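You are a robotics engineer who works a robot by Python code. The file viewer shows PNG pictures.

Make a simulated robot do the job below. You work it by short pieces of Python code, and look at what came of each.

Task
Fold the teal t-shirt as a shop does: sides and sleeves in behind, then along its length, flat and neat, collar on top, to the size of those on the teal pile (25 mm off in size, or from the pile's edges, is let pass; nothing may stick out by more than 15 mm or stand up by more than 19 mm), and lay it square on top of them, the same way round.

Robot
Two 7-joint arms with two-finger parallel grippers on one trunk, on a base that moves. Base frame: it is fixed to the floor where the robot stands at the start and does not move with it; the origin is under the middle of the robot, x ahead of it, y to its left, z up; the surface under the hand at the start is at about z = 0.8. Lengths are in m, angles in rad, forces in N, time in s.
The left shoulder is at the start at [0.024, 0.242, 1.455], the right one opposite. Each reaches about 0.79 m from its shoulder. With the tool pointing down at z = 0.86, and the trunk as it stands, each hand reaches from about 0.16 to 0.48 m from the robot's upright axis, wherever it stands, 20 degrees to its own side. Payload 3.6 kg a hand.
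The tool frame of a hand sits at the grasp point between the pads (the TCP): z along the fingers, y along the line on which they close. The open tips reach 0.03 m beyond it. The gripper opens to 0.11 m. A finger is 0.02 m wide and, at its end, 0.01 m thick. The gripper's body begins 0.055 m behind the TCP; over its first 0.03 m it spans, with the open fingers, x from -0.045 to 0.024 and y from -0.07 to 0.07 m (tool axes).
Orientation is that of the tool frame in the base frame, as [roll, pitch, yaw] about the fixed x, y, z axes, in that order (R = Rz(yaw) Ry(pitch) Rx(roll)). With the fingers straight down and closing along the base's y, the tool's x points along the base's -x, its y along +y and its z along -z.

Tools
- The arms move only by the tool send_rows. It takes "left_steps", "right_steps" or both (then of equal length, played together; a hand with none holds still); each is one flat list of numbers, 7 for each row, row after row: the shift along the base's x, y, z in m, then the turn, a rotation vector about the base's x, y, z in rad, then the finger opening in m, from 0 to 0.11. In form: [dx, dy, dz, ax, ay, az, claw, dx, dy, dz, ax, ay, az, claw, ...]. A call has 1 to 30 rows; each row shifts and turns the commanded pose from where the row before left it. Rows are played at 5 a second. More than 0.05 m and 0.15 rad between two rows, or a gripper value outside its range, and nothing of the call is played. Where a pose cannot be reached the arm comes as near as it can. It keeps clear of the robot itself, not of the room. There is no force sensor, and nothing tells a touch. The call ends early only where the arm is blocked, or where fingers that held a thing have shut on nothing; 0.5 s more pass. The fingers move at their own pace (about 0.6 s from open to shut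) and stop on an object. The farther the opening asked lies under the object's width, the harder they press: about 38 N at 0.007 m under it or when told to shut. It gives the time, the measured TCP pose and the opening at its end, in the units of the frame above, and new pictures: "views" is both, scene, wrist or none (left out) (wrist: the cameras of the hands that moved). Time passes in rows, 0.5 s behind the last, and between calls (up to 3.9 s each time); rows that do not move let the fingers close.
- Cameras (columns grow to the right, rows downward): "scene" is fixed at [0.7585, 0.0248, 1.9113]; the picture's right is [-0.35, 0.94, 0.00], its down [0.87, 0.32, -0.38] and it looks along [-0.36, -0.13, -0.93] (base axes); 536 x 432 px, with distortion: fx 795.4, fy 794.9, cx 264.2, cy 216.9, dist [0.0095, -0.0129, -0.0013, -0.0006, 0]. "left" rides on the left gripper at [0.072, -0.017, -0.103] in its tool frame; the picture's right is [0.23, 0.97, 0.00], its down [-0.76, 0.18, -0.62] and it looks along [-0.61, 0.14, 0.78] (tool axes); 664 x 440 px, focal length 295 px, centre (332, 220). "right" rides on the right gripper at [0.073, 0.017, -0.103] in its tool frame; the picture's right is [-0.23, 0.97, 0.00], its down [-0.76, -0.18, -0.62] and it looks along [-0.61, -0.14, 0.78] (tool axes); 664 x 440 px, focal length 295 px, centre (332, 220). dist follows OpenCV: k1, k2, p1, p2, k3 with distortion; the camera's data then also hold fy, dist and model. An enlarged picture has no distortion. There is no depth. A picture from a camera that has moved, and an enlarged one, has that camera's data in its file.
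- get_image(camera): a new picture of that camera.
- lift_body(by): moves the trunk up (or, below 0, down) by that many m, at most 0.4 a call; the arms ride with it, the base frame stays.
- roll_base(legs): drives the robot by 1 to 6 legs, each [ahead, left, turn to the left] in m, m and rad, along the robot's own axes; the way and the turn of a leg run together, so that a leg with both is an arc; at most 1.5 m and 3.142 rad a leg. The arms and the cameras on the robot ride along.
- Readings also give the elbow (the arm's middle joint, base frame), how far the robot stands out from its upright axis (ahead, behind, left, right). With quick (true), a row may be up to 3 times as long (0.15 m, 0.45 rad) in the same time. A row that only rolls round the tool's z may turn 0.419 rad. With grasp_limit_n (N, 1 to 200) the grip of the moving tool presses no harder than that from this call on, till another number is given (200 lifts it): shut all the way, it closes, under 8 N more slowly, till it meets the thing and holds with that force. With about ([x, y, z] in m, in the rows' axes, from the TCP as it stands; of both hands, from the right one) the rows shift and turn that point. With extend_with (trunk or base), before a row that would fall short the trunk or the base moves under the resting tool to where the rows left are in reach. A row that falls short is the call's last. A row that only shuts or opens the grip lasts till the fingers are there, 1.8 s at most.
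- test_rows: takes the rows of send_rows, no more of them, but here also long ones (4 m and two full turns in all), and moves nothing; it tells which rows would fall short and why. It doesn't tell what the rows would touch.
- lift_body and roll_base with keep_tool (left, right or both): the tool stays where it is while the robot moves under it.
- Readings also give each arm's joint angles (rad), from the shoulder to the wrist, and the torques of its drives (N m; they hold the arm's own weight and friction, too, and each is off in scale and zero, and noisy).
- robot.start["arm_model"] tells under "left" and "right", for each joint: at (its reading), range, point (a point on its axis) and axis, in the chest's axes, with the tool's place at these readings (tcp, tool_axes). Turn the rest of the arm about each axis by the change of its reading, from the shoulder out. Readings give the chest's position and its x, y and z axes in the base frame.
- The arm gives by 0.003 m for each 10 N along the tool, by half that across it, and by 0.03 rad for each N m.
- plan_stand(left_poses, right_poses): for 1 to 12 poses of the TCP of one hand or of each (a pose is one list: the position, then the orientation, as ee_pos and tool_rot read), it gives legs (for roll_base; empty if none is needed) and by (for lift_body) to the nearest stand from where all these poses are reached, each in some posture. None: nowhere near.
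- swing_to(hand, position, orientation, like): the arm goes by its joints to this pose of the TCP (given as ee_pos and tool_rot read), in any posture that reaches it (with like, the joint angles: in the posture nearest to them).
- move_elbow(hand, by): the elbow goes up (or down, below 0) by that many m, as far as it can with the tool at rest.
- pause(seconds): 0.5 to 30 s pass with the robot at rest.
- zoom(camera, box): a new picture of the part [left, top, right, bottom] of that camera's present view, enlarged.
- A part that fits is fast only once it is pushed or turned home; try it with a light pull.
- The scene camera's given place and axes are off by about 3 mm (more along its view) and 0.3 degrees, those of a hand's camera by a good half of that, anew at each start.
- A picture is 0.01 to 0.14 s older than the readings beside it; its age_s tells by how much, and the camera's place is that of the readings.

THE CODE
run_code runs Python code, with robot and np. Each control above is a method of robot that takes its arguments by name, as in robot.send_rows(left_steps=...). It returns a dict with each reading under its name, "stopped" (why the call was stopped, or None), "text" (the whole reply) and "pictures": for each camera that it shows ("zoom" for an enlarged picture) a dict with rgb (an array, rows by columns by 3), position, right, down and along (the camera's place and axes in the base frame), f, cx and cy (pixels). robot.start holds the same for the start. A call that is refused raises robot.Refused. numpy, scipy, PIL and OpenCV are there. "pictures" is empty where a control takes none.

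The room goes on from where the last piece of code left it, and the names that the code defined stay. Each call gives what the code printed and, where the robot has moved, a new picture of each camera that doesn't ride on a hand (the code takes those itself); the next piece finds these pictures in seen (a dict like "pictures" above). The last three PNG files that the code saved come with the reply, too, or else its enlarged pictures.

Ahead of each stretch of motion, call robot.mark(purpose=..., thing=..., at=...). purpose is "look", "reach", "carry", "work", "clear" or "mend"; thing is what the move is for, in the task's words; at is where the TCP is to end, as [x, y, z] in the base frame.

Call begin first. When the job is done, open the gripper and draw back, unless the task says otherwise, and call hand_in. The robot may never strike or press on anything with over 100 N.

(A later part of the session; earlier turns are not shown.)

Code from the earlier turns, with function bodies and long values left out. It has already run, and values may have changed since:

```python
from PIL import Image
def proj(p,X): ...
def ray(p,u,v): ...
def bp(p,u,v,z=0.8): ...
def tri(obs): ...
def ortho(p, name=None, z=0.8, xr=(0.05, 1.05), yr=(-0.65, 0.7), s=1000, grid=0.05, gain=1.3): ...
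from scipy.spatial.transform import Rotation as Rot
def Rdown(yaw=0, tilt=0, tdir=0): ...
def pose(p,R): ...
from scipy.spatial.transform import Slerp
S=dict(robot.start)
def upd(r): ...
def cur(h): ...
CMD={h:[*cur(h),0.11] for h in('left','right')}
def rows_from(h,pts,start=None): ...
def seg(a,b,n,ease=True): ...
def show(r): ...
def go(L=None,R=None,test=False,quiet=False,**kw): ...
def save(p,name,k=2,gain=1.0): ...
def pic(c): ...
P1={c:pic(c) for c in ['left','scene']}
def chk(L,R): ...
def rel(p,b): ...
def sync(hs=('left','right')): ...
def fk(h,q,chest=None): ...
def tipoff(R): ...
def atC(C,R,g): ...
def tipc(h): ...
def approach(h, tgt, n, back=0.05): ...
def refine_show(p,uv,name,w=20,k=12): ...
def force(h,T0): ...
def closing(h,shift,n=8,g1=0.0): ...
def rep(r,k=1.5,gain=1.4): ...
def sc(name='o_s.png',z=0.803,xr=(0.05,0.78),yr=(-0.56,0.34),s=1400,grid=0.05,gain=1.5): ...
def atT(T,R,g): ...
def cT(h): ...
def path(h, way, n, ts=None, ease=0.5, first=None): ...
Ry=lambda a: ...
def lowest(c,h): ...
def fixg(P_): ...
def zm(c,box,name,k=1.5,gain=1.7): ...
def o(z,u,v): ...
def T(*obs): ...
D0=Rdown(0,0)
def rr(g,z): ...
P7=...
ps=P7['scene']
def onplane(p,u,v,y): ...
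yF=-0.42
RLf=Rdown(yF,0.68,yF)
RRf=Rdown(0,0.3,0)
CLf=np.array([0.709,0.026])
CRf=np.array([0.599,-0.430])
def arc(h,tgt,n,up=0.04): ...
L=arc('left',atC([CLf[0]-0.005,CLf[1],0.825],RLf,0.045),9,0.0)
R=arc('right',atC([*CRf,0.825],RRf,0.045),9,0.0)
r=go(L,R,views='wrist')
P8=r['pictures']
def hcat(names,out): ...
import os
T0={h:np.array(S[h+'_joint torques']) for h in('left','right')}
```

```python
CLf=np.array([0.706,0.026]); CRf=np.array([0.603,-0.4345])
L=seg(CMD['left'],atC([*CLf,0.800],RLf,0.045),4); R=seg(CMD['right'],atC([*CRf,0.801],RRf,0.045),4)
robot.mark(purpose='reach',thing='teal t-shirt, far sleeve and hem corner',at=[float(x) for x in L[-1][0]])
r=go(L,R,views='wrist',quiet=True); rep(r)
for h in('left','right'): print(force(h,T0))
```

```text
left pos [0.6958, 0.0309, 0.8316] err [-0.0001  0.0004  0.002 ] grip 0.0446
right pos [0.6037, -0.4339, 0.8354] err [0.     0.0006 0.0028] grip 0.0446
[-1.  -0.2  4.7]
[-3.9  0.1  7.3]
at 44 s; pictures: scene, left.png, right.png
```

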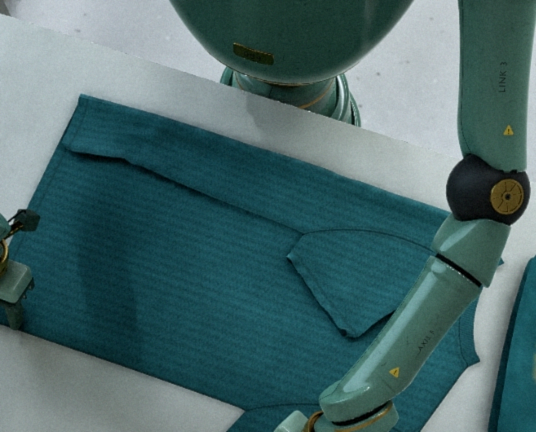

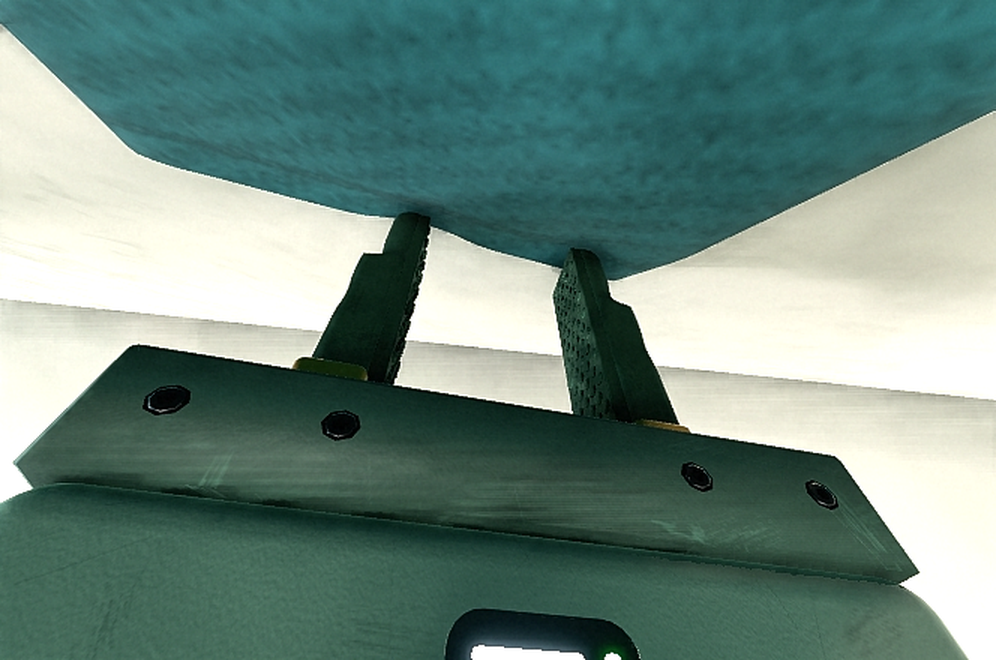

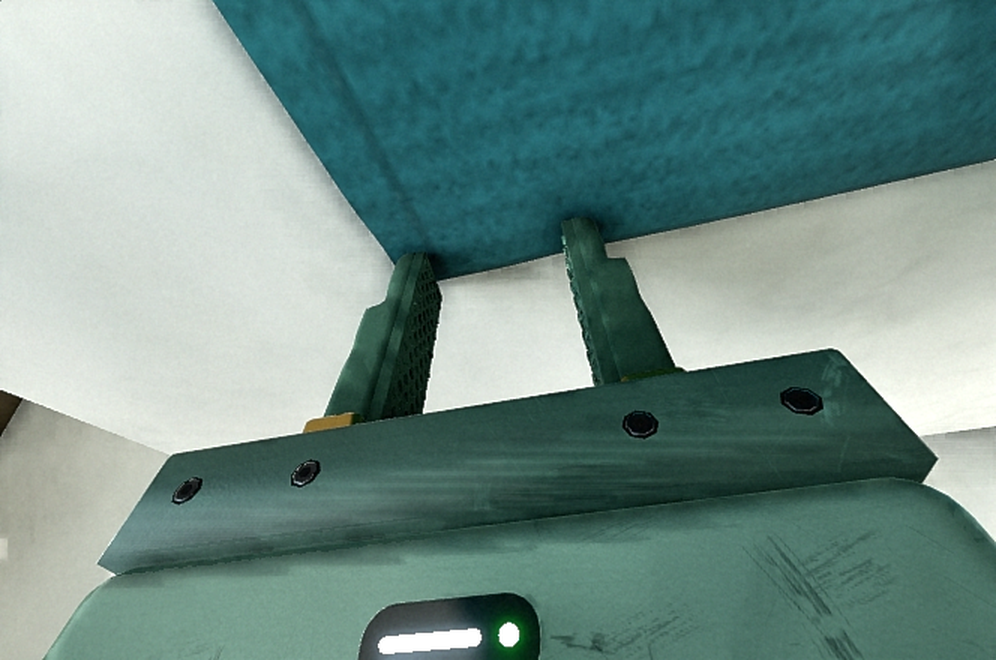

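```python
robot.mark(purpose='work',thing='teal t-shirt, pinch far sleeve and hem corner',at=[float(x) for x in CMD['left'][0]])
r=go(closing('left',[-0.01,0,0]),closing('right',[-0.01,0.02,0]),views='wrist',quiet=True); rep(r); p=sc(xr=(0.15,0.75),s=1400)
```

```text
left pos [0.6867, 0.0301, 0.8315] err [ 0.0008 -0.0004  0.0019] grip 0.0035
right pos [0.5946, -0.4154, 0.8356] err [ 0.0009 -0.0009  0.003 ] grip 0.0034
at 46 s; pictures: scene, left.png, right.png, o_s.png
```

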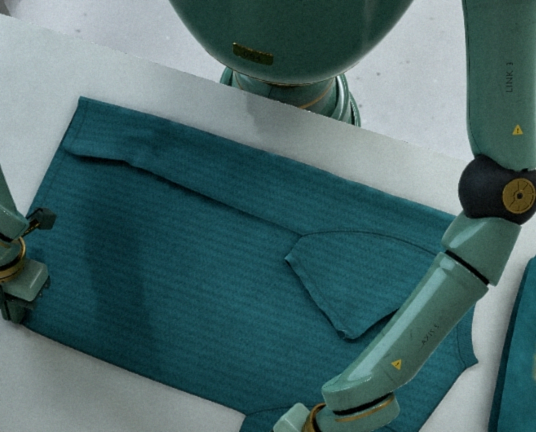

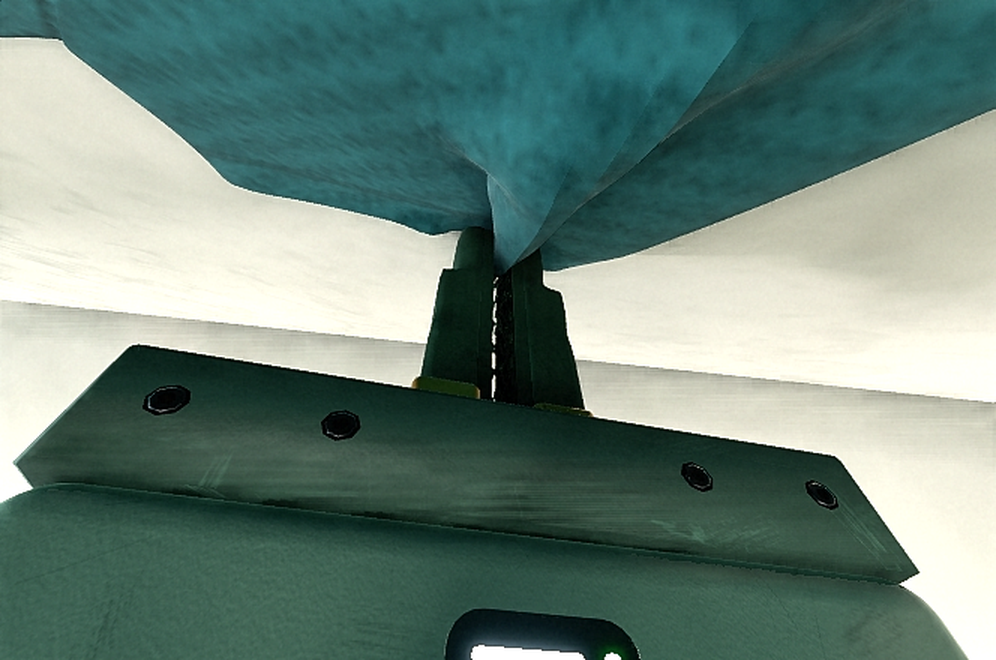

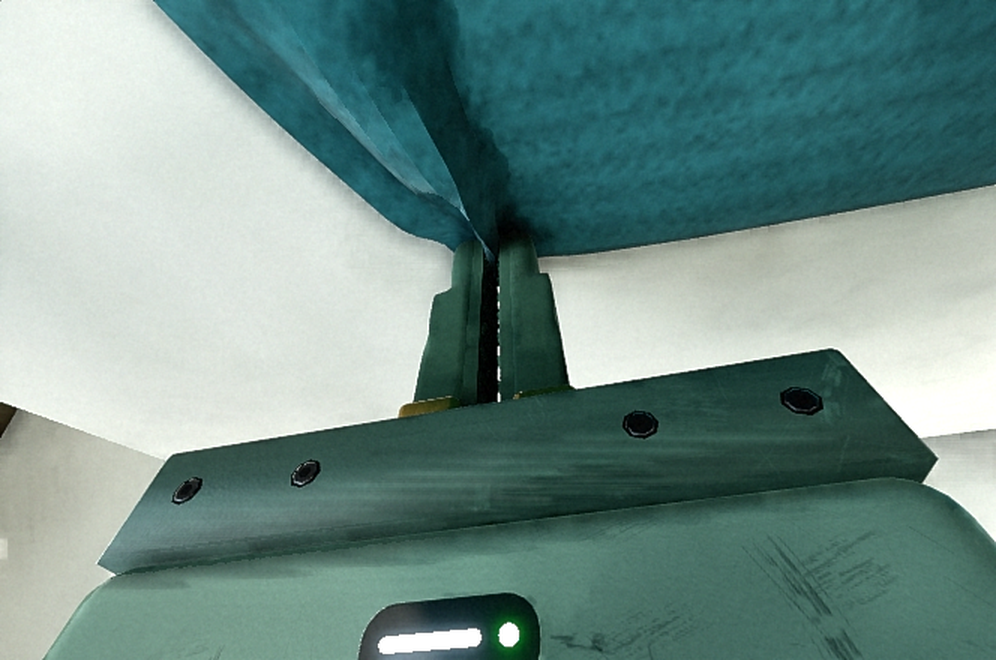

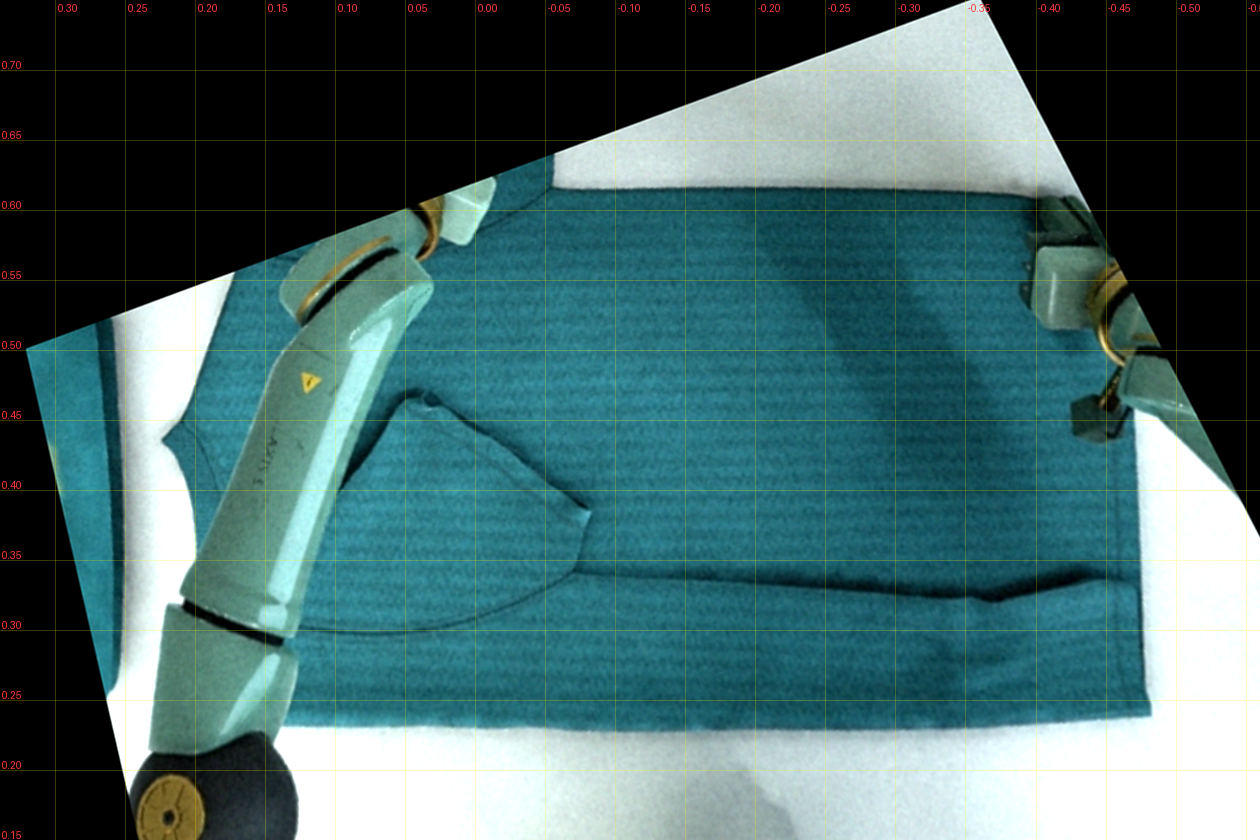

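```python
TL,TR=cT('left'),cT('right'); print(TL,TR)
yL,yR=TL[1],TR[1]
L=path('left',[([0.69,yL,0.828],Ry(-0.05)*RLf,0),([0.615,yL,0.91],Ry(-0.2)*RLf,0),([0.515,yL,0.965],Ry(-0.3)*RLf,0),([0.425,yL,0.925],Ry(-0.3)*RLf,0),([0.365,yL,0.86],Ry(-0.3)*RLf,0)],20,[0,0.08,0.3,0.55,0.8,1],ease=0.3)
R=path('right',[([0.596,yR,0.817],Ry(-0.06)*RRf,0),([0.56,yR,0.85],Ry(-0.3)*RRf,0),([0.515,yR,0.873],Ry(-0.55)*RRf,0),([0.478,yR,0.866],Ry(-0.66)*RRf,0),([0.455,yR,0.848],Ry(-0.68)*RRf,0)],20,[0,0.08,0.3,0.55,0.8,1],ease=0.3)
print(np.min([lowest(c,'left') for c in L],0),np.min([lowest(c,'right') for c in R],0),lowest(L[-1],'left'),lowest(R[-1],'right'))
t=go(L,R,test=True)
if 'every row' in t['text']:
    robot.mark(purpose='work',thing='teal t-shirt, fold far side and sleeve in',at=[float(x) for x in L[-1][0]])
    r=go(L,R,views='wrist'); rep(r,gain=1.7); p=sc(xr=(0.15,0.65),s=1500)
```

```text
[0.70309993 0.02282937 0.80628793] [ 0.60255336 -0.4145      0.8039552 ]
[0.865 0.841 0.924] [0.875 0.832 0.911] (np.float64(0.881), np.float64(0.846), np.float64(0.926)) (np.float64(0.875), np.float64(0.832), np.float64(0.911))
every row is in reach
stopped: None
  clock 50.1
  left_ee_pos [0.3422, 0.0311, 0.8771]
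  left_tool_rot [2.937, 0.943, 2.574]
  left_grip_width 0.0035
  left_joint angles [-0.005, 1.19, -0.998, 2.321, -0.353, -0.915, 1.574]
  left_elbow [0.0812, 0.3142, 1.1141]
  right_ee_pos [0.4296, -0.4146, 0.8647]
  right_tool_rot [-3.136, 0.983, -3.135]
  right_grip_width 0.0034
  right_joint angles [0.384, 0.866, -1.213, 2.129, -0.047, -1.384, 1.894]
  right_elbow [0.156, -0.67, 1.0419]
  chest position [0.0609, -0.2089, 1.2545]
  robot x, y, heading [0.0276, -0.2089, 0.006]
left pos [0.3422, 0.0311, 0.8771] err [ 0.0005  0.0006 -0.0001] grip 0.0035
right pos [0.4296, -0.4146, 0.8647] err [-0.0005 -0.0001 -0.    ] grip 0.0034
at 50 s; pictures: scene, left.png, right.png, o_s.png
```

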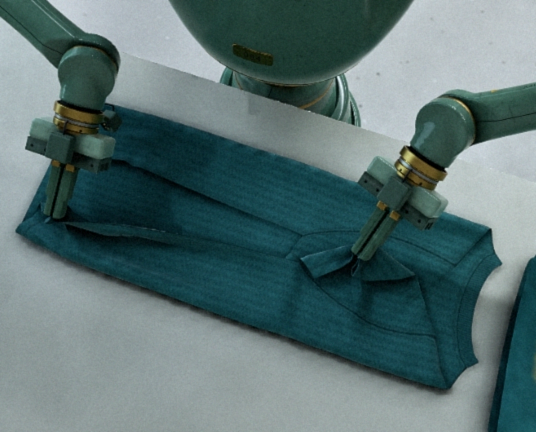

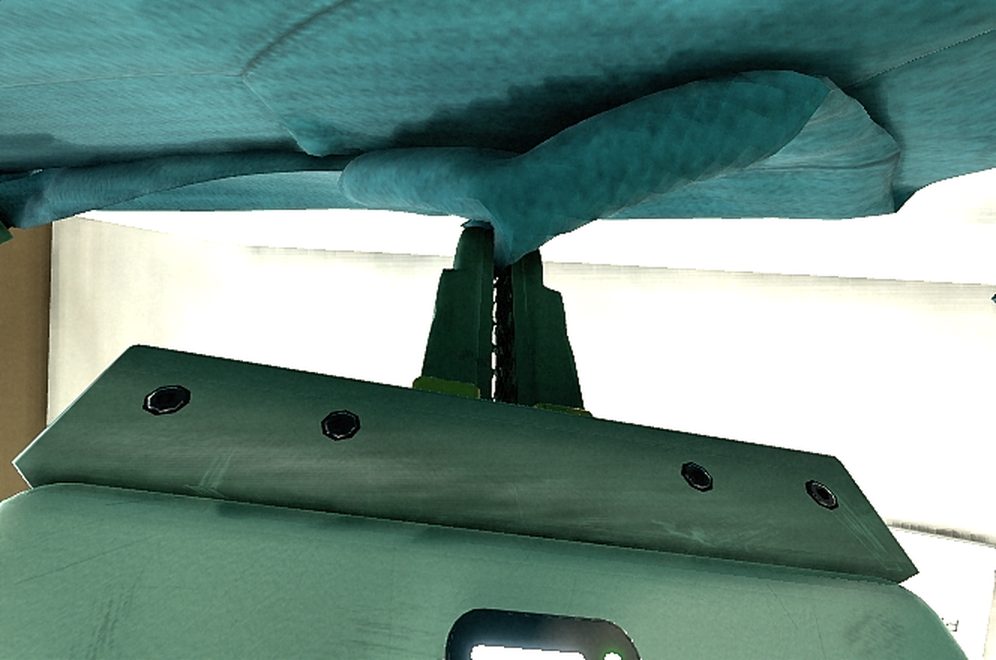

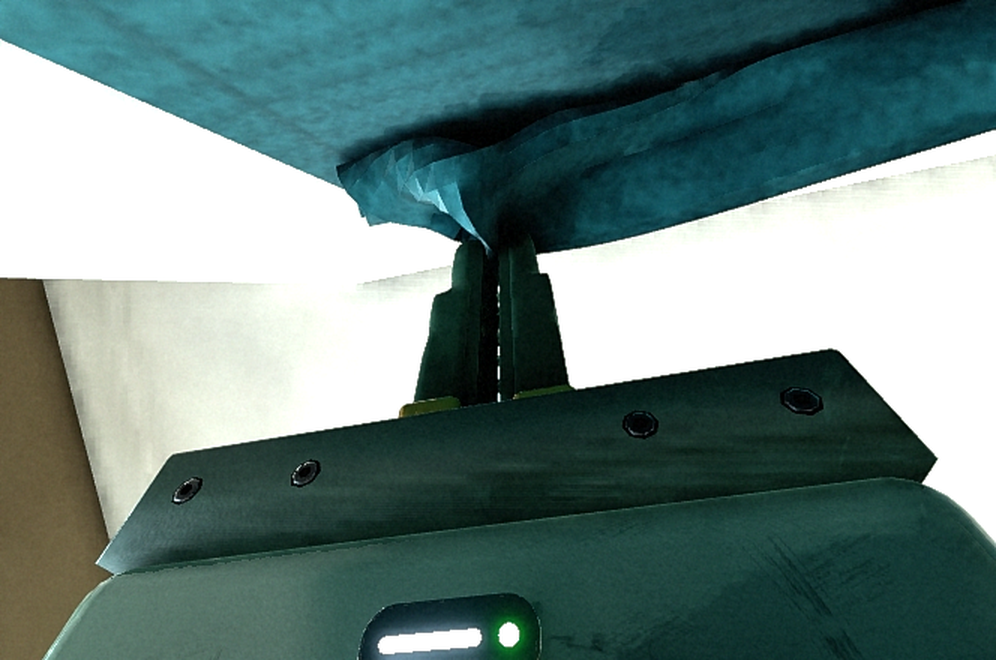

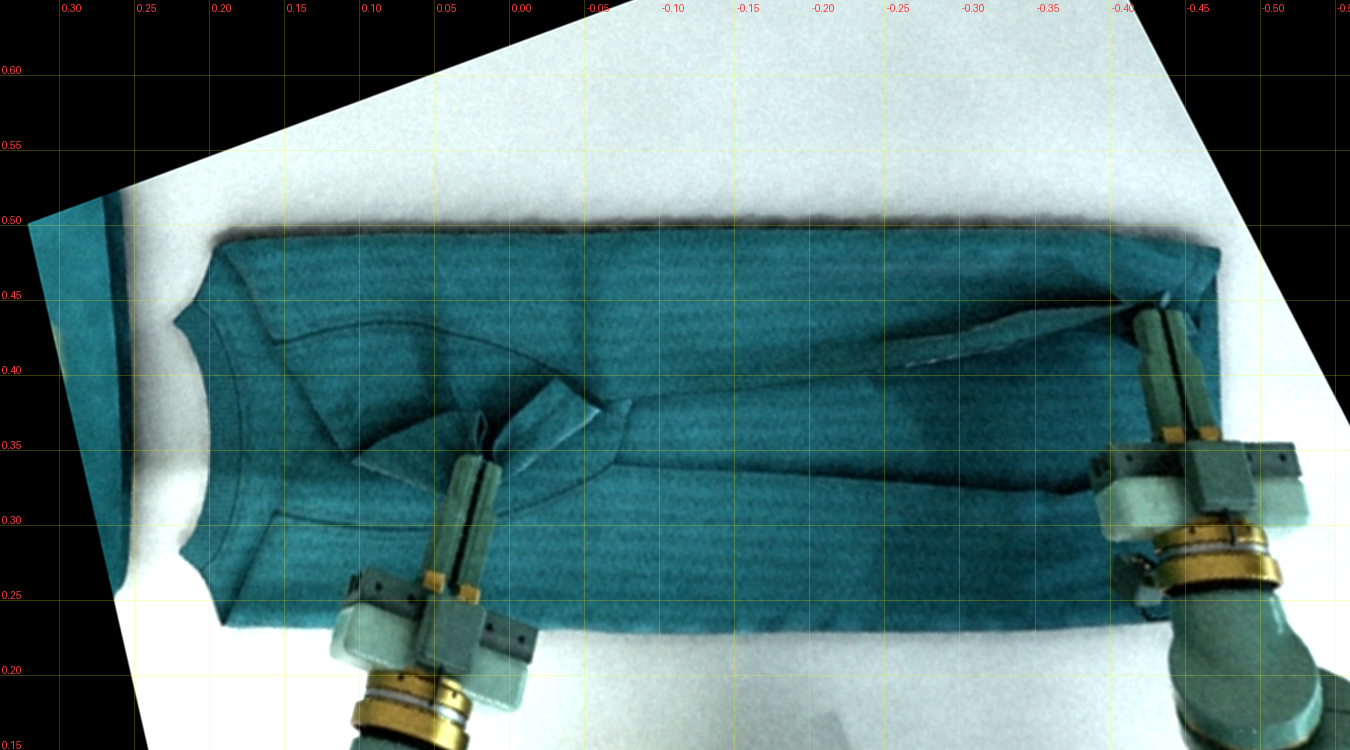

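```python
L=path('left',[([0.385,yL,0.856],Ry(-0.24)*RLf,0),([0.39,yL,0.84],Ry(-0.18)*RLf,0)],5)
R=path('right',[([0.468,yR-0.003,0.844],Ry(-0.62)*RRf,0),([0.472,yR-0.005,0.832],Ry(-0.56)*RRf,0)],5)
print(lowest(L[-1],'left'),lowest(R[-1],'right'))
robot.mark(purpose='work',thing='teal t-shirt, fold far side and sleeve in',at=[float(x) for x in L[-1][0]])
r=go(L,R,quiet=True); rep(r,gain=1.7); p=sc(xr=(0.15,0.65),s=1500)
z=zm('scene',[0,150,200,290],'z1.png',1.6,2.0); z=zm('scene',[280,210,500,400],'z2.png',1.6,1.9)
```

```text
(np.float64(0.873), np.float64(0.843), np.float64(0.926)) (np.float64(0.869), np.float64(0.834), np.float64(0.916))
left pos [0.3694, 0.0305, 0.8597] err [ 0.0005 -0.     -0.0002] grip 0.0035
right pos [0.4494, -0.4193, 0.8514] err [ 0.0001  0.0002 -0.0002] grip 0.0034
at 52 s; pictures: scene, o_s.png, z1.png, z2.png
```

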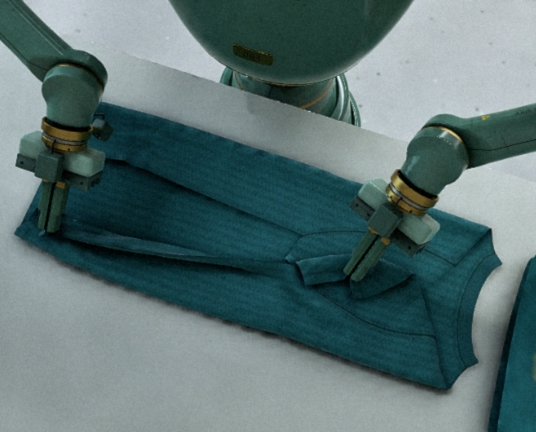

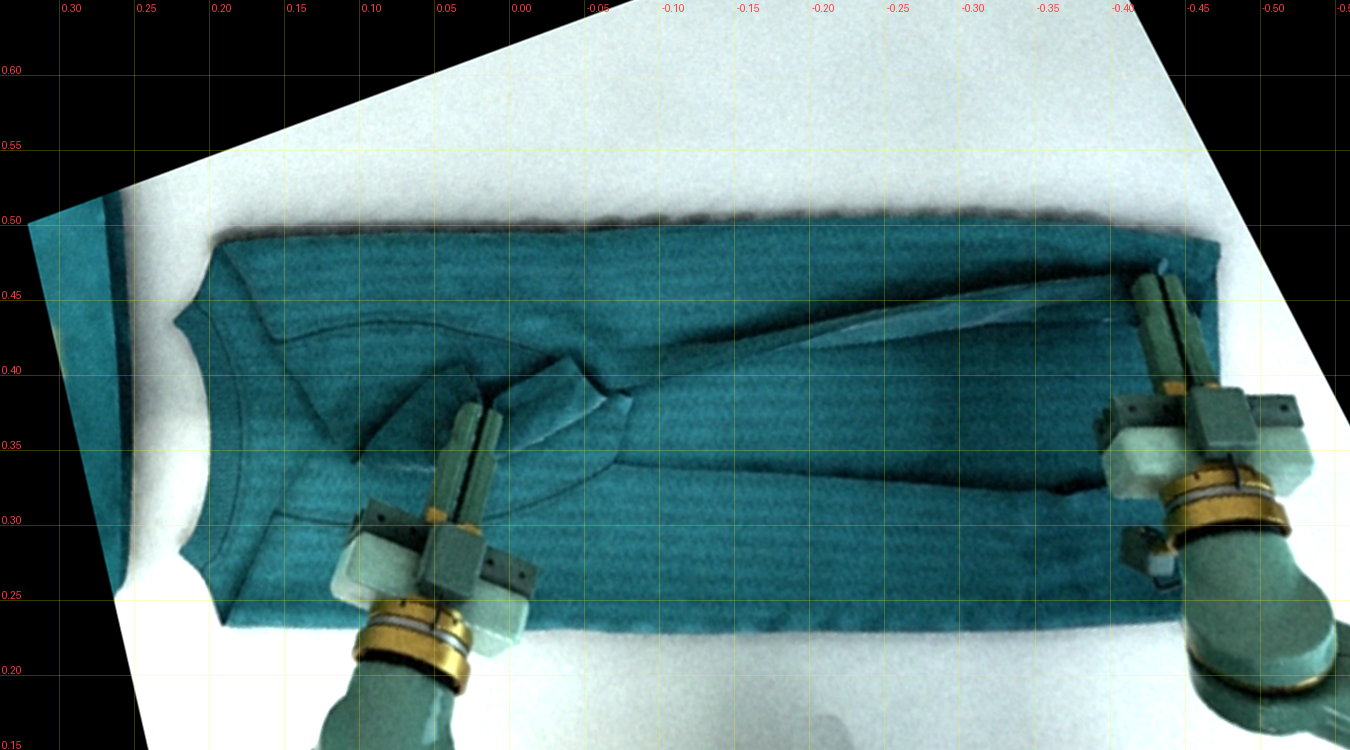

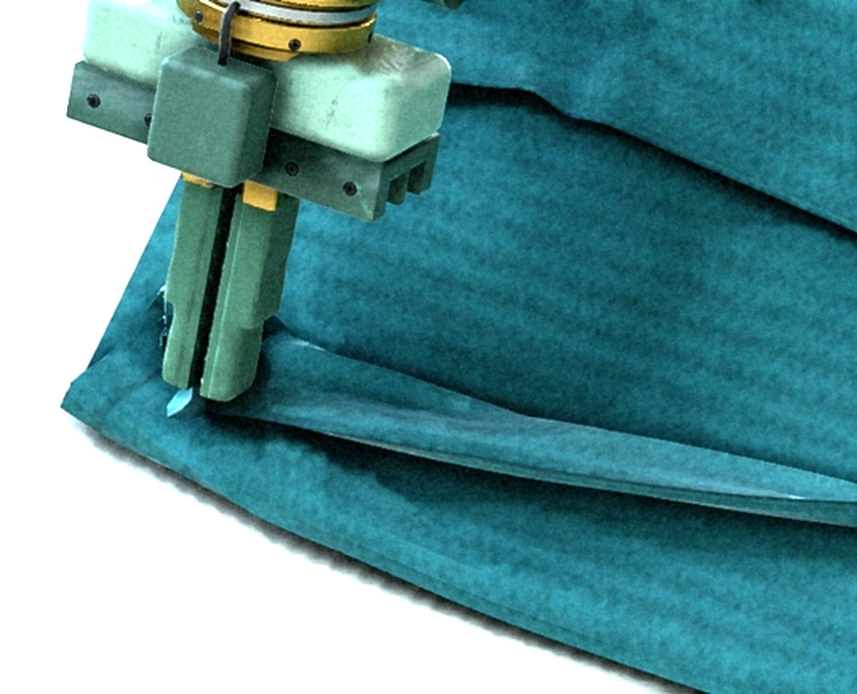

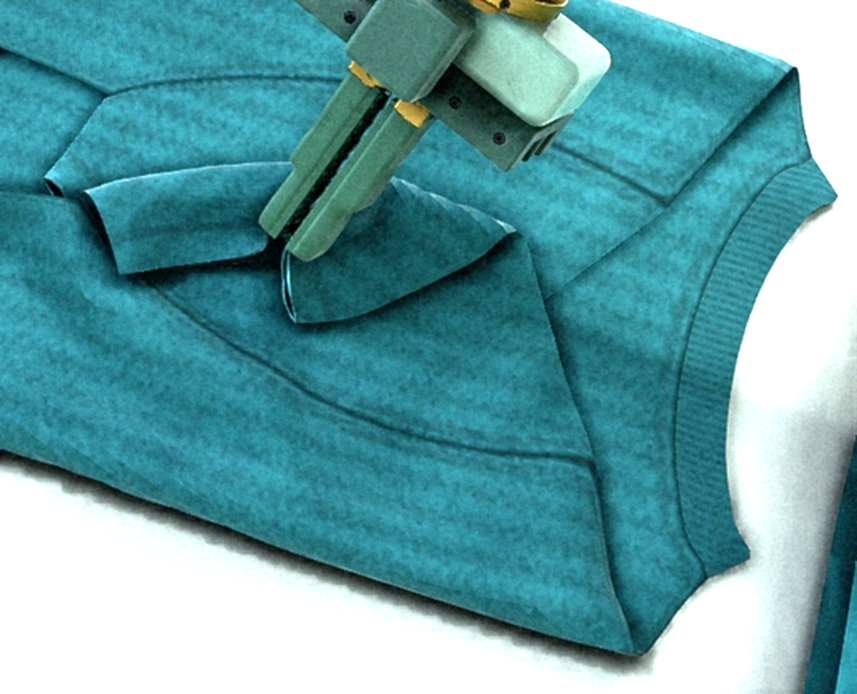

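```python
L=path('left',[([0.383,yL,0.842],Ry(-0.18)*RLf,0.04),([0.375,yL,0.865],Ry(-0.05)*RLf,0.05),([0.40,0.02,0.89],Rdown(-0.15,0.35),0.05),([0.42,0.018,0.885],Rdown(0,0.1),0.045)],13,[0,0.3,0.5,0.78,1],ease=0.2)
R=path('right',[([0.462,yR-0.016,0.834],Ry(-0.56)*RRf,0.04),([0.445,yR-0.018,0.855],Ry(-0.42)*RRf,0.05),([0.44,-0.425,0.882],Rdown(0,0.35),0.06),([0.45,-0.41,0.885],Rdown(0,0.1),0.065)],13,[0,0.3,0.5,0.78,1],ease=0.2)
fixg(L);fixg(R)
print(np.abs(np.array(rows_from('right',R)).reshape(-1,7)).max(0),np.abs(np.array(rows_from('left',L)).reshape(-1,7)).max(0),[round(c[2],3) for c in L])
t=go(L,R,test=True)
if 'every row' in t['text']:
    robot.mark(purpose='clear',thing='teal t-shirt, far side',at=[float(x) for x in L[-1][0]])
    r=go(L,R,views='wrist'); rep(r,gain=1.7); P9=r['pictures']; P9['scene']=sc(xr=(0.15,0.65),s=1500)
```

```text
[0.00718102 0.00540501 0.01214899 0.         0.11103128 0.
 0.065     ] [0.01205878 0.00331997 0.01312729 0.04040676 0.10715304 0.08663891
 0.05      ] [0.009, 0.018, 0.028, 0.039, 0.044, 0.048, 0.05, 0.05, 0.05, 0.05, 0.048, 0.046, 0.045]
every row is in reach
stopped: None
  clock 54.8
  left_ee_pos [0.4175, 0.0177, 0.9147]
  left_tool_rot [-3.14, 0.099, -3.138]
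  left_grip_width 0.0466
  left_joint angles [0.745, 0.848, -0.983, 2.093, 1.587, -2.016, 1.693]
  left_elbow [0.2278, 0.251, 1.0839]
  right_ee_pos [0.4466, -0.41, 0.9148]
  right_tool_rot [-3.142, 0.098, -3.14]
  right_grip_width 0.0634
  right_joint angles [0.897, 0.773, -1.117, 1.977, 1.599, -1.965, 1.696]
  right_elbow [0.265, -0.6492, 1.0942]
  chest position [0.0613, -0.2089, 1.2542]
  robot x, y, heading [0.0276, -0.2089, 0.006]
left pos [0.4175, 0.0177, 0.9147] err [ 0.0005 -0.0003 -0.0002] grip 0.0466
right pos [0.4466, -0.41, 0.9148] err [-0.0004  0.     -0.0001] grip 0.0634
at 55 s; pictures: scene, left.png, right.png, o_s.png
```

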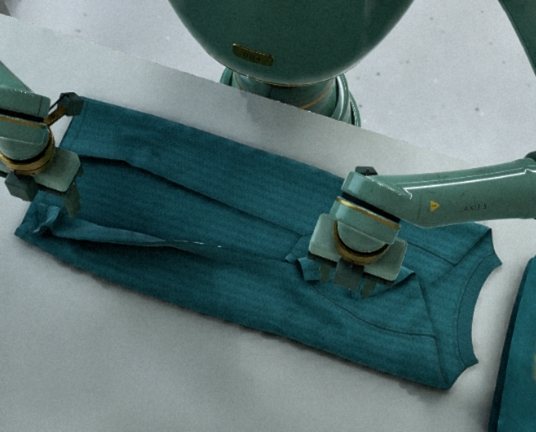

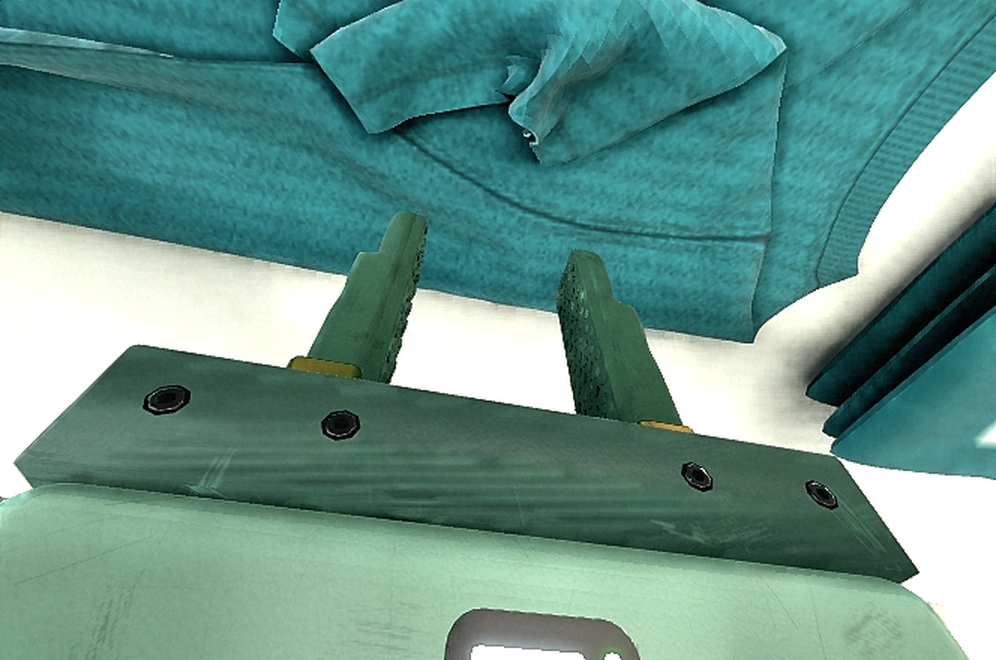

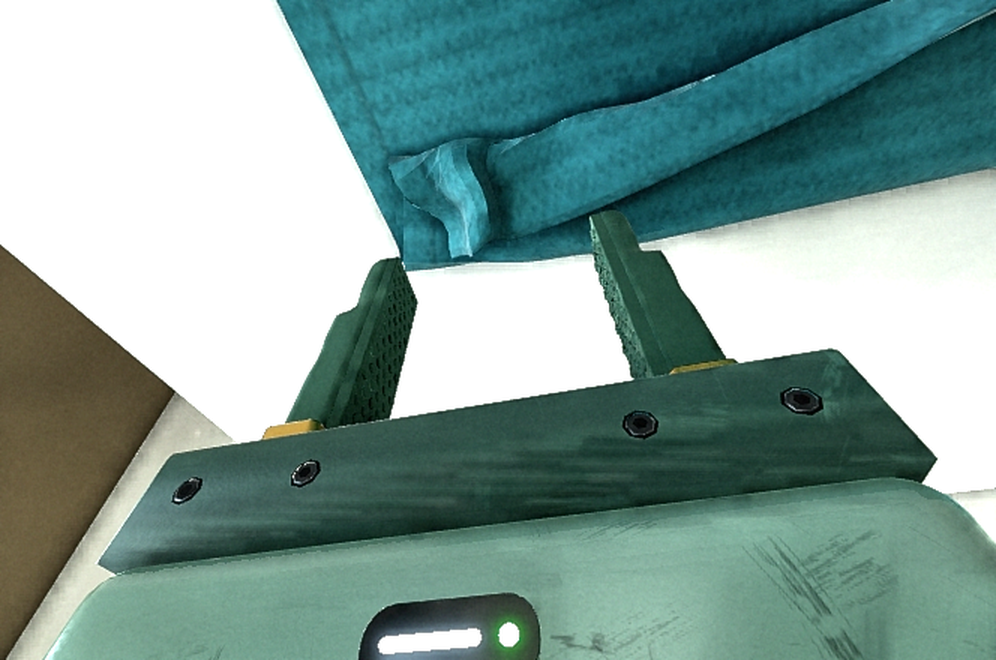

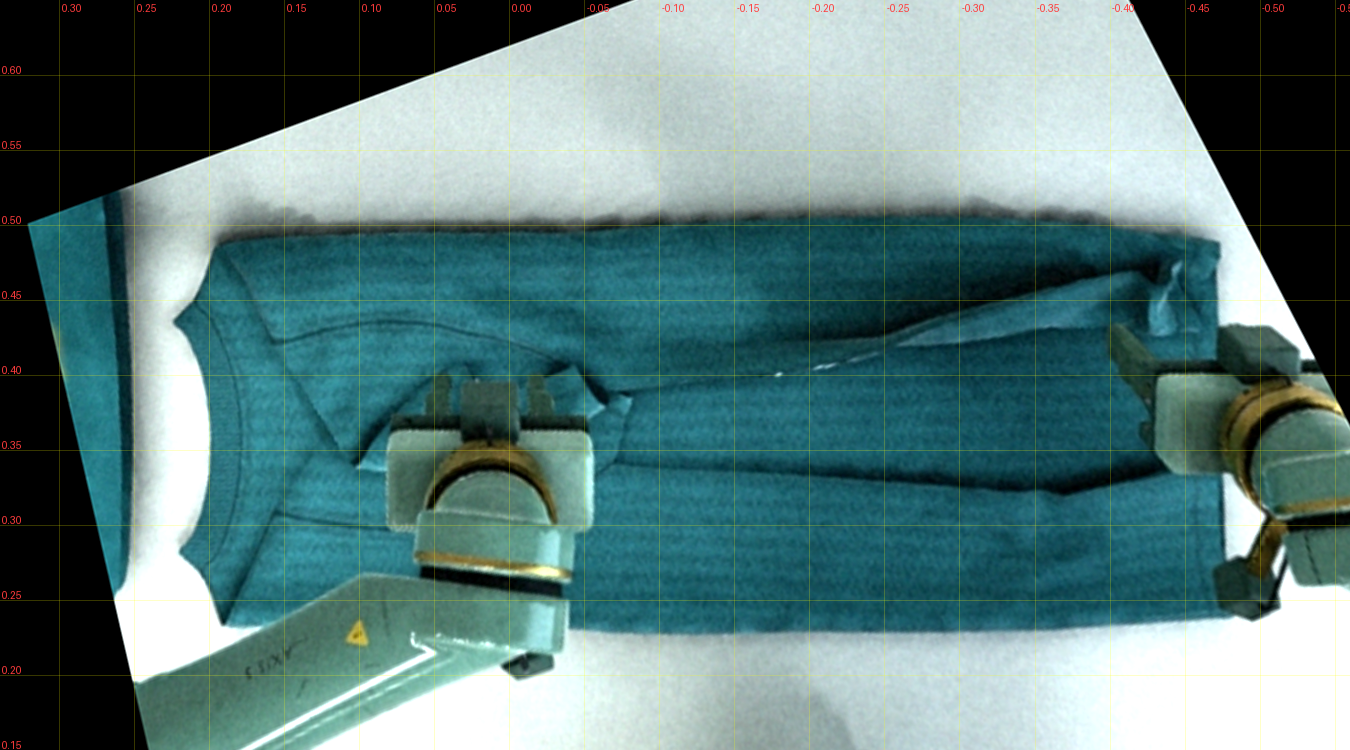

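```python
ZS=zm('scene',[0,180,150,280],'z1.png',1.6,2.1)
ZR=zm('right',[230,60,430,200],'z2.png',1.5,1.9)
ps=P9['scene']; pl=P9['left']
print('sleeve corner',tri([(ps,309,281),(pl,372/1.5,134/1.5)]))
print('shoulder seam',tri([(ps,437,337),(pl,770/1.5,238/1.5)]))
print('fold corner',tri([(ps,448,388),(pl,752/1.5,342/1.5)]))
print('top bend',tri([(ps,416,273),(pl,788/1.5,45/1.5)]))
print('armpit',tri([(ps,299,261),(pl,311/1.5,52/1.5)]))
ortho(pl,'o_l.png',z=0.822,xr=(0.3,0.52),yr=(-0.14,0.2),s=3000,grid=0.02)
```

```text
sleeve corner (array([ 0.41313112, -0.03621022,  0.82881475]), [array([-0.9, -0.6]), array([2.5, 1. ])])
shoulder seam (array([0.42392811, 0.16012235, 0.81276813]), [array([ 0. , -0.1]), array([-0.,  0.])])
fold corner (array([0.48878485, 0.19273928, 0.81783131]), [array([ 0.1, -0.1]), array([-0.,  0.])])
top bend (array([0.3475624 , 0.10528197, 0.8250365 ]), [array([ 0.2, -0.2]), array([-0.5,  0.3])])
armpit (array([ 0.38931156, -0.05922947,  0.8283094 ]), [array([-0.6, -0.7]), array([2.3, 1.4])])
at 55 s; pictures: z1.png, z2.png, o_l.png
```

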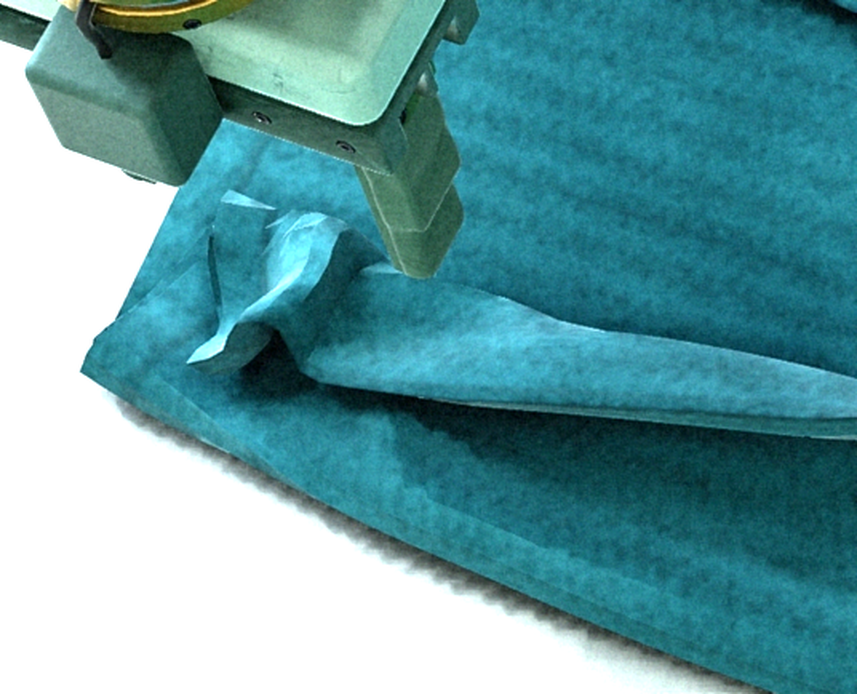

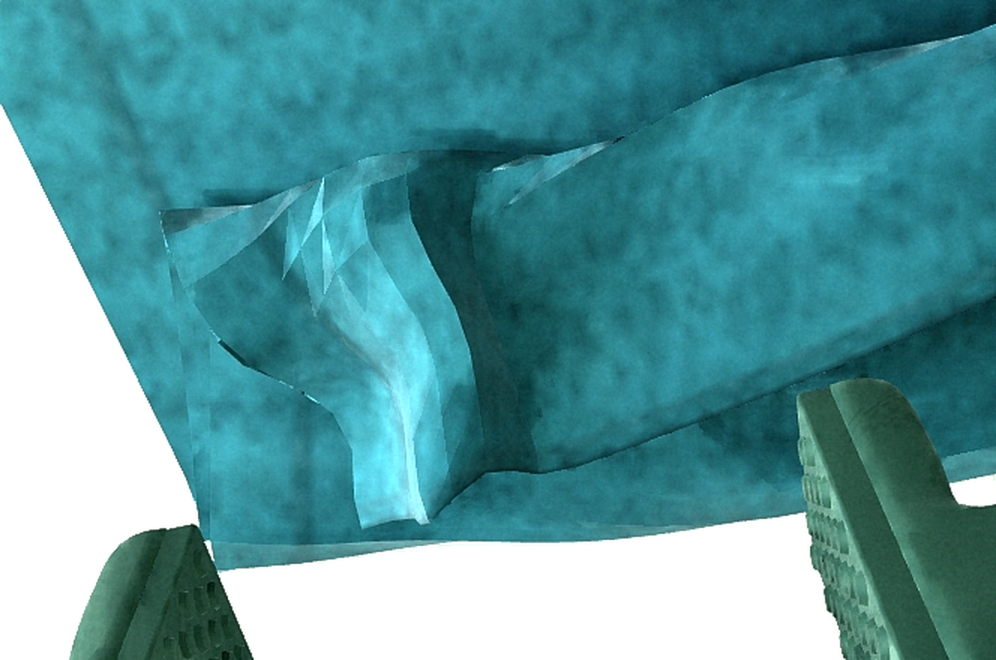

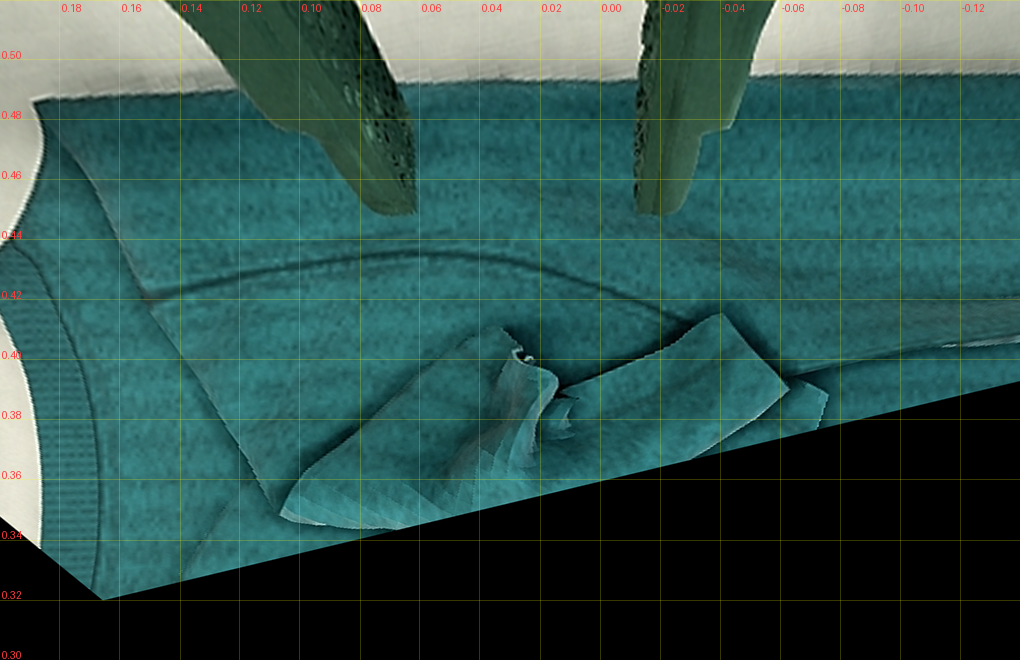

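```python
print('corner',T((ZS,188,362),(ZR,362,527)))
print('lip end',T((ZS,318,380),(ZR,540,472)))
print('bend',T((ZS,228,191),(ZR,161,212)))
print('fold corner',T((ZS,82,372),(ZR,218,570)))
L=path('left',[([0.438,0.011,0.848],D0,0.045),([0.436,0.010,0.8205],D0,0.045),([0.35,0.008,0.820],Rdown(0,0.1),0.065),([0.262,0.012,0.819],Rdown(0,0.2),0.095),([0.255,0.02,0.865],Rdown(0,0.05),0.09)],22,[0,0.15,0.3,0.58,0.87,1],ease=0.1)
R=path('right',[([0.494,-0.408,0.848],D0,0.066),([0.492,-0.408,0.821],D0,0.066),([0.46,-0.408,0.815],Rdown(0,0.05),0.076),([0.425,-0.408,0.812],Rdown(0,0.12),0.095),([0.385,-0.408,0.812],Rdown(0,0.2),0.108),([0.375,-0.408,0.865],Rdown(0,0.05),0.1)],22,[0,0.17,0.32,0.5,0.68,0.87,1],ease=0.1)
t=go(L,R,test=True)
```

```text
corner ([0.483, -0.4388, 0.8278], [[-4.9, -1.6], [7.2, -4.4]])
lip end ([0.4773, -0.4072, 0.8297], [[-11.2, -1.7], [16.0, -11.7]])
bend ([0.4334, -0.4542, 0.8167], [[-2.4, -0.9], [4.0, -2.4]])
fold corner ([0.4922, -0.4675, 0.8178], [[-4.8, -2.2], [7.1, -3.6]])
left hand would fall short: row 22 (row 22: joint 4 at its end (1 is at the shoulder); short by 0.012 m and 0.017 rad; the last pose is in reach with the trunk moved by 0.05 m; with extend_with the robot looks for a place from which the rows are in reach)
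at 55 s; pictures: scene
```

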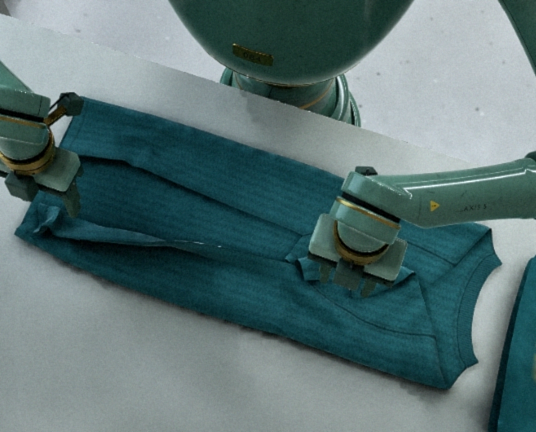

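```python
L=path('left',[([0.438,0.011,0.848],D0,0.045),([0.436,0.010,0.8205],D0,0.045),([0.35,0.008,0.820],Rdown(0,0.03),0.065),([0.258,0.012,0.819],Rdown(0,0.03),0.095),([0.262,0.03,0.86],Rdown(0,-0.08),0.09)],22,[0,0.15,0.3,0.58,0.87,1],ease=0.1)
R=path('right',[([0.499,-0.407,0.848],D0,0.066),([0.497,-0.407,0.821],D0,0.066),([0.46,-0.407,0.815],Rdown(0,0.05),0.076),([0.425,-0.407,0.812],Rdown(0,0.12),0.095),([0.385,-0.407,0.812],Rdown(0,0.2),0.108),([0.375,-0.407,0.865],Rdown(0,0.05),0.1)],22,[0,0.17,0.32,0.5,0.68,0.87,1],ease=0.1)
t=go(L,R,test=True)
if 'every row' in t['text']:
    robot.mark(purpose='work',thing='teal t-shirt, smooth far sleeve and hem edge',at=[float(x) for x in L[-1][0]])
    r=go(L,R,views='wrist'); rep(r,gain=1.7); P10=r['pictures']; P10['scene']=sc(xr=(0.15,0.65),s=1500)
```

```text
every row is in reach
stopped: None
  clock 59.7
  left_ee_pos [0.2649, 0.0311, 0.8901]
  left_tool_rot [3.141, -0.077, 3.142]
  left_grip_width 0.0915
  left_joint angles [0.511, 1.07, -1.08, 2.433, 1.531, -1.944, 1.859]
  left_elbow [0.1609, 0.295, 1.1009]
  right_ee_pos [0.3729, -0.4075, 0.8949]
  right_tool_rot [3.14, 0.047, -3.141]
  right_grip_width 0.0995
  right_joint angles [0.778, 0.848, -1.161, 2.175, 1.552, -1.969, 1.831]
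  right_elbow [0.2341, -0.667, 1.0851]
  chest position [0.0611, -0.209, 1.2542]
  robot x, y, heading [0.0276, -0.2089, 0.006]
left pos [0.2649, 0.0311, 0.8901] err [0.0005 0.0011 0.0002] grip 0.0915
right pos [0.3729, -0.4075, 0.8949] err [-0.0006 -0.0005 -0.0001] grip 0.0995
at 60 s; pictures: scene, left.png, right.png, o_s.png
```

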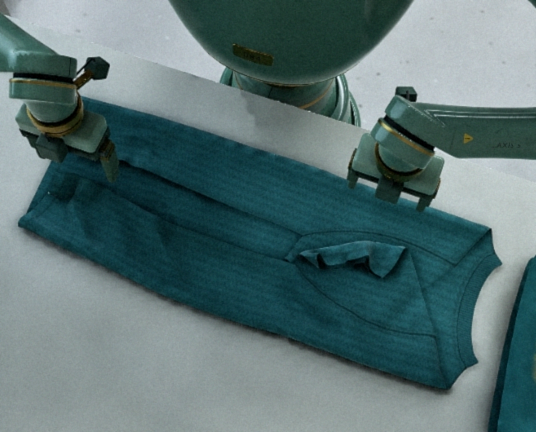

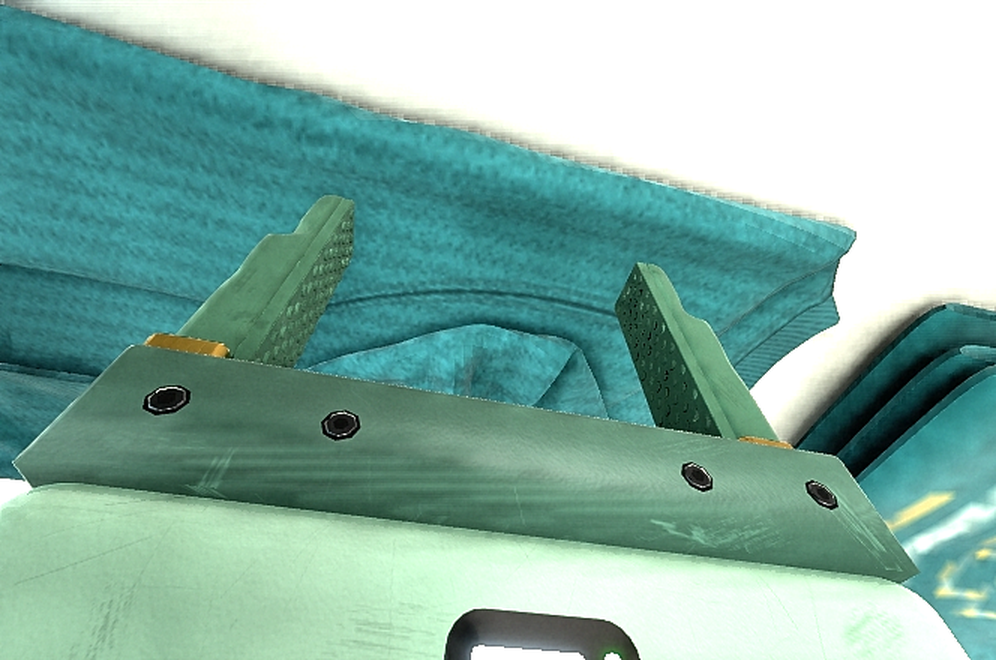

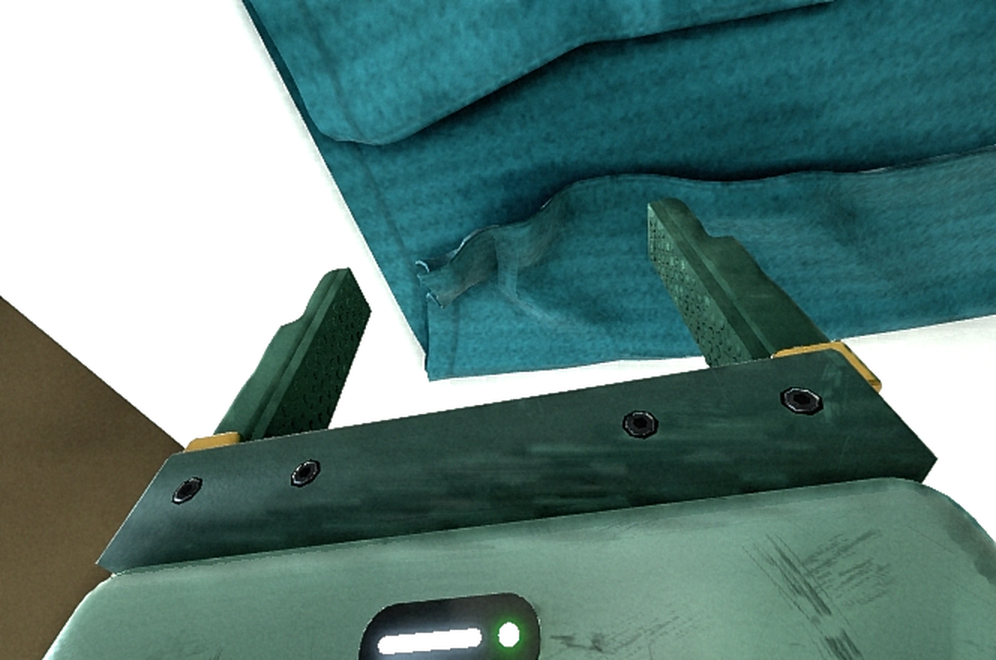

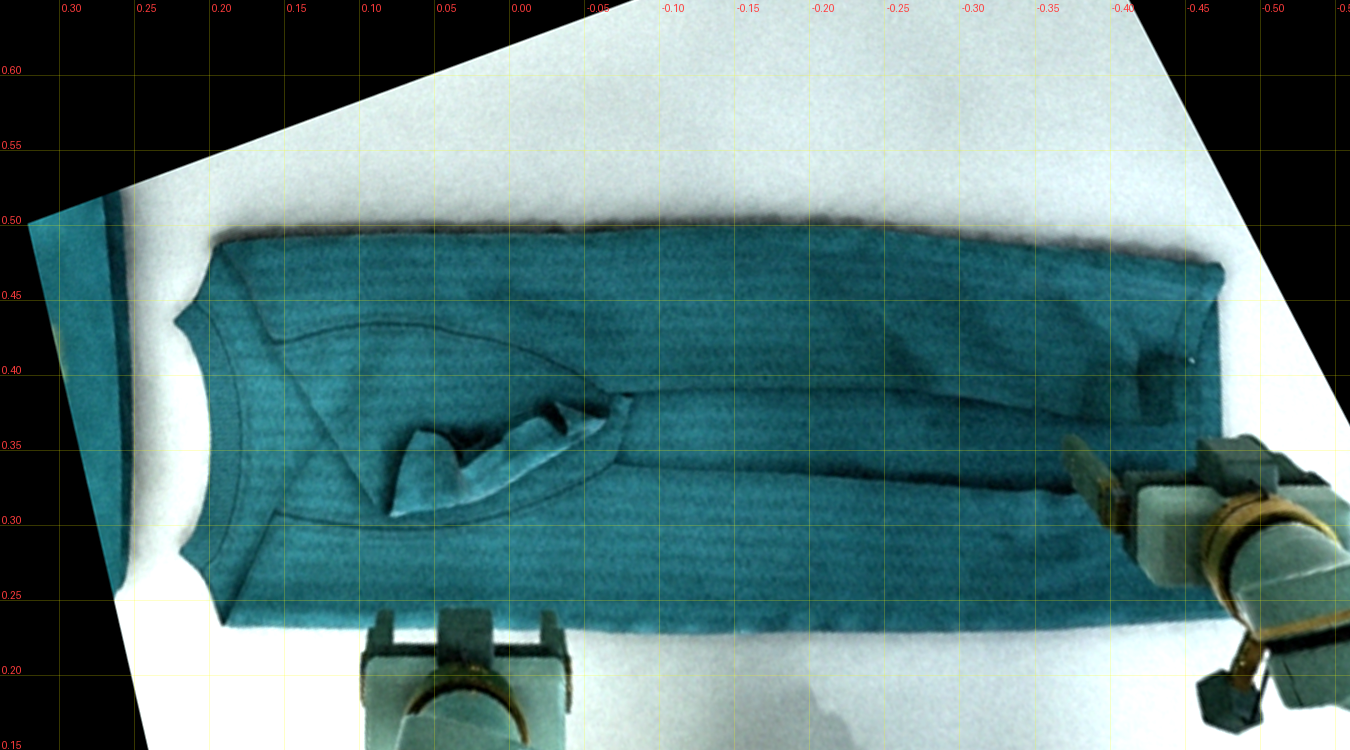

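```python
ZS=zm('scene',[285,215,425,305],'z1.png',1.6,1.9)
ZS2=zm('scene',[5,160,165,270],'z2.png',1.6,2.2)
ZR=zm('right',[240,90,460,265],'z3.png',1.5,1.9)
```

```text
at 60 s; pictures: z1.png, z2.png, z3.png
```

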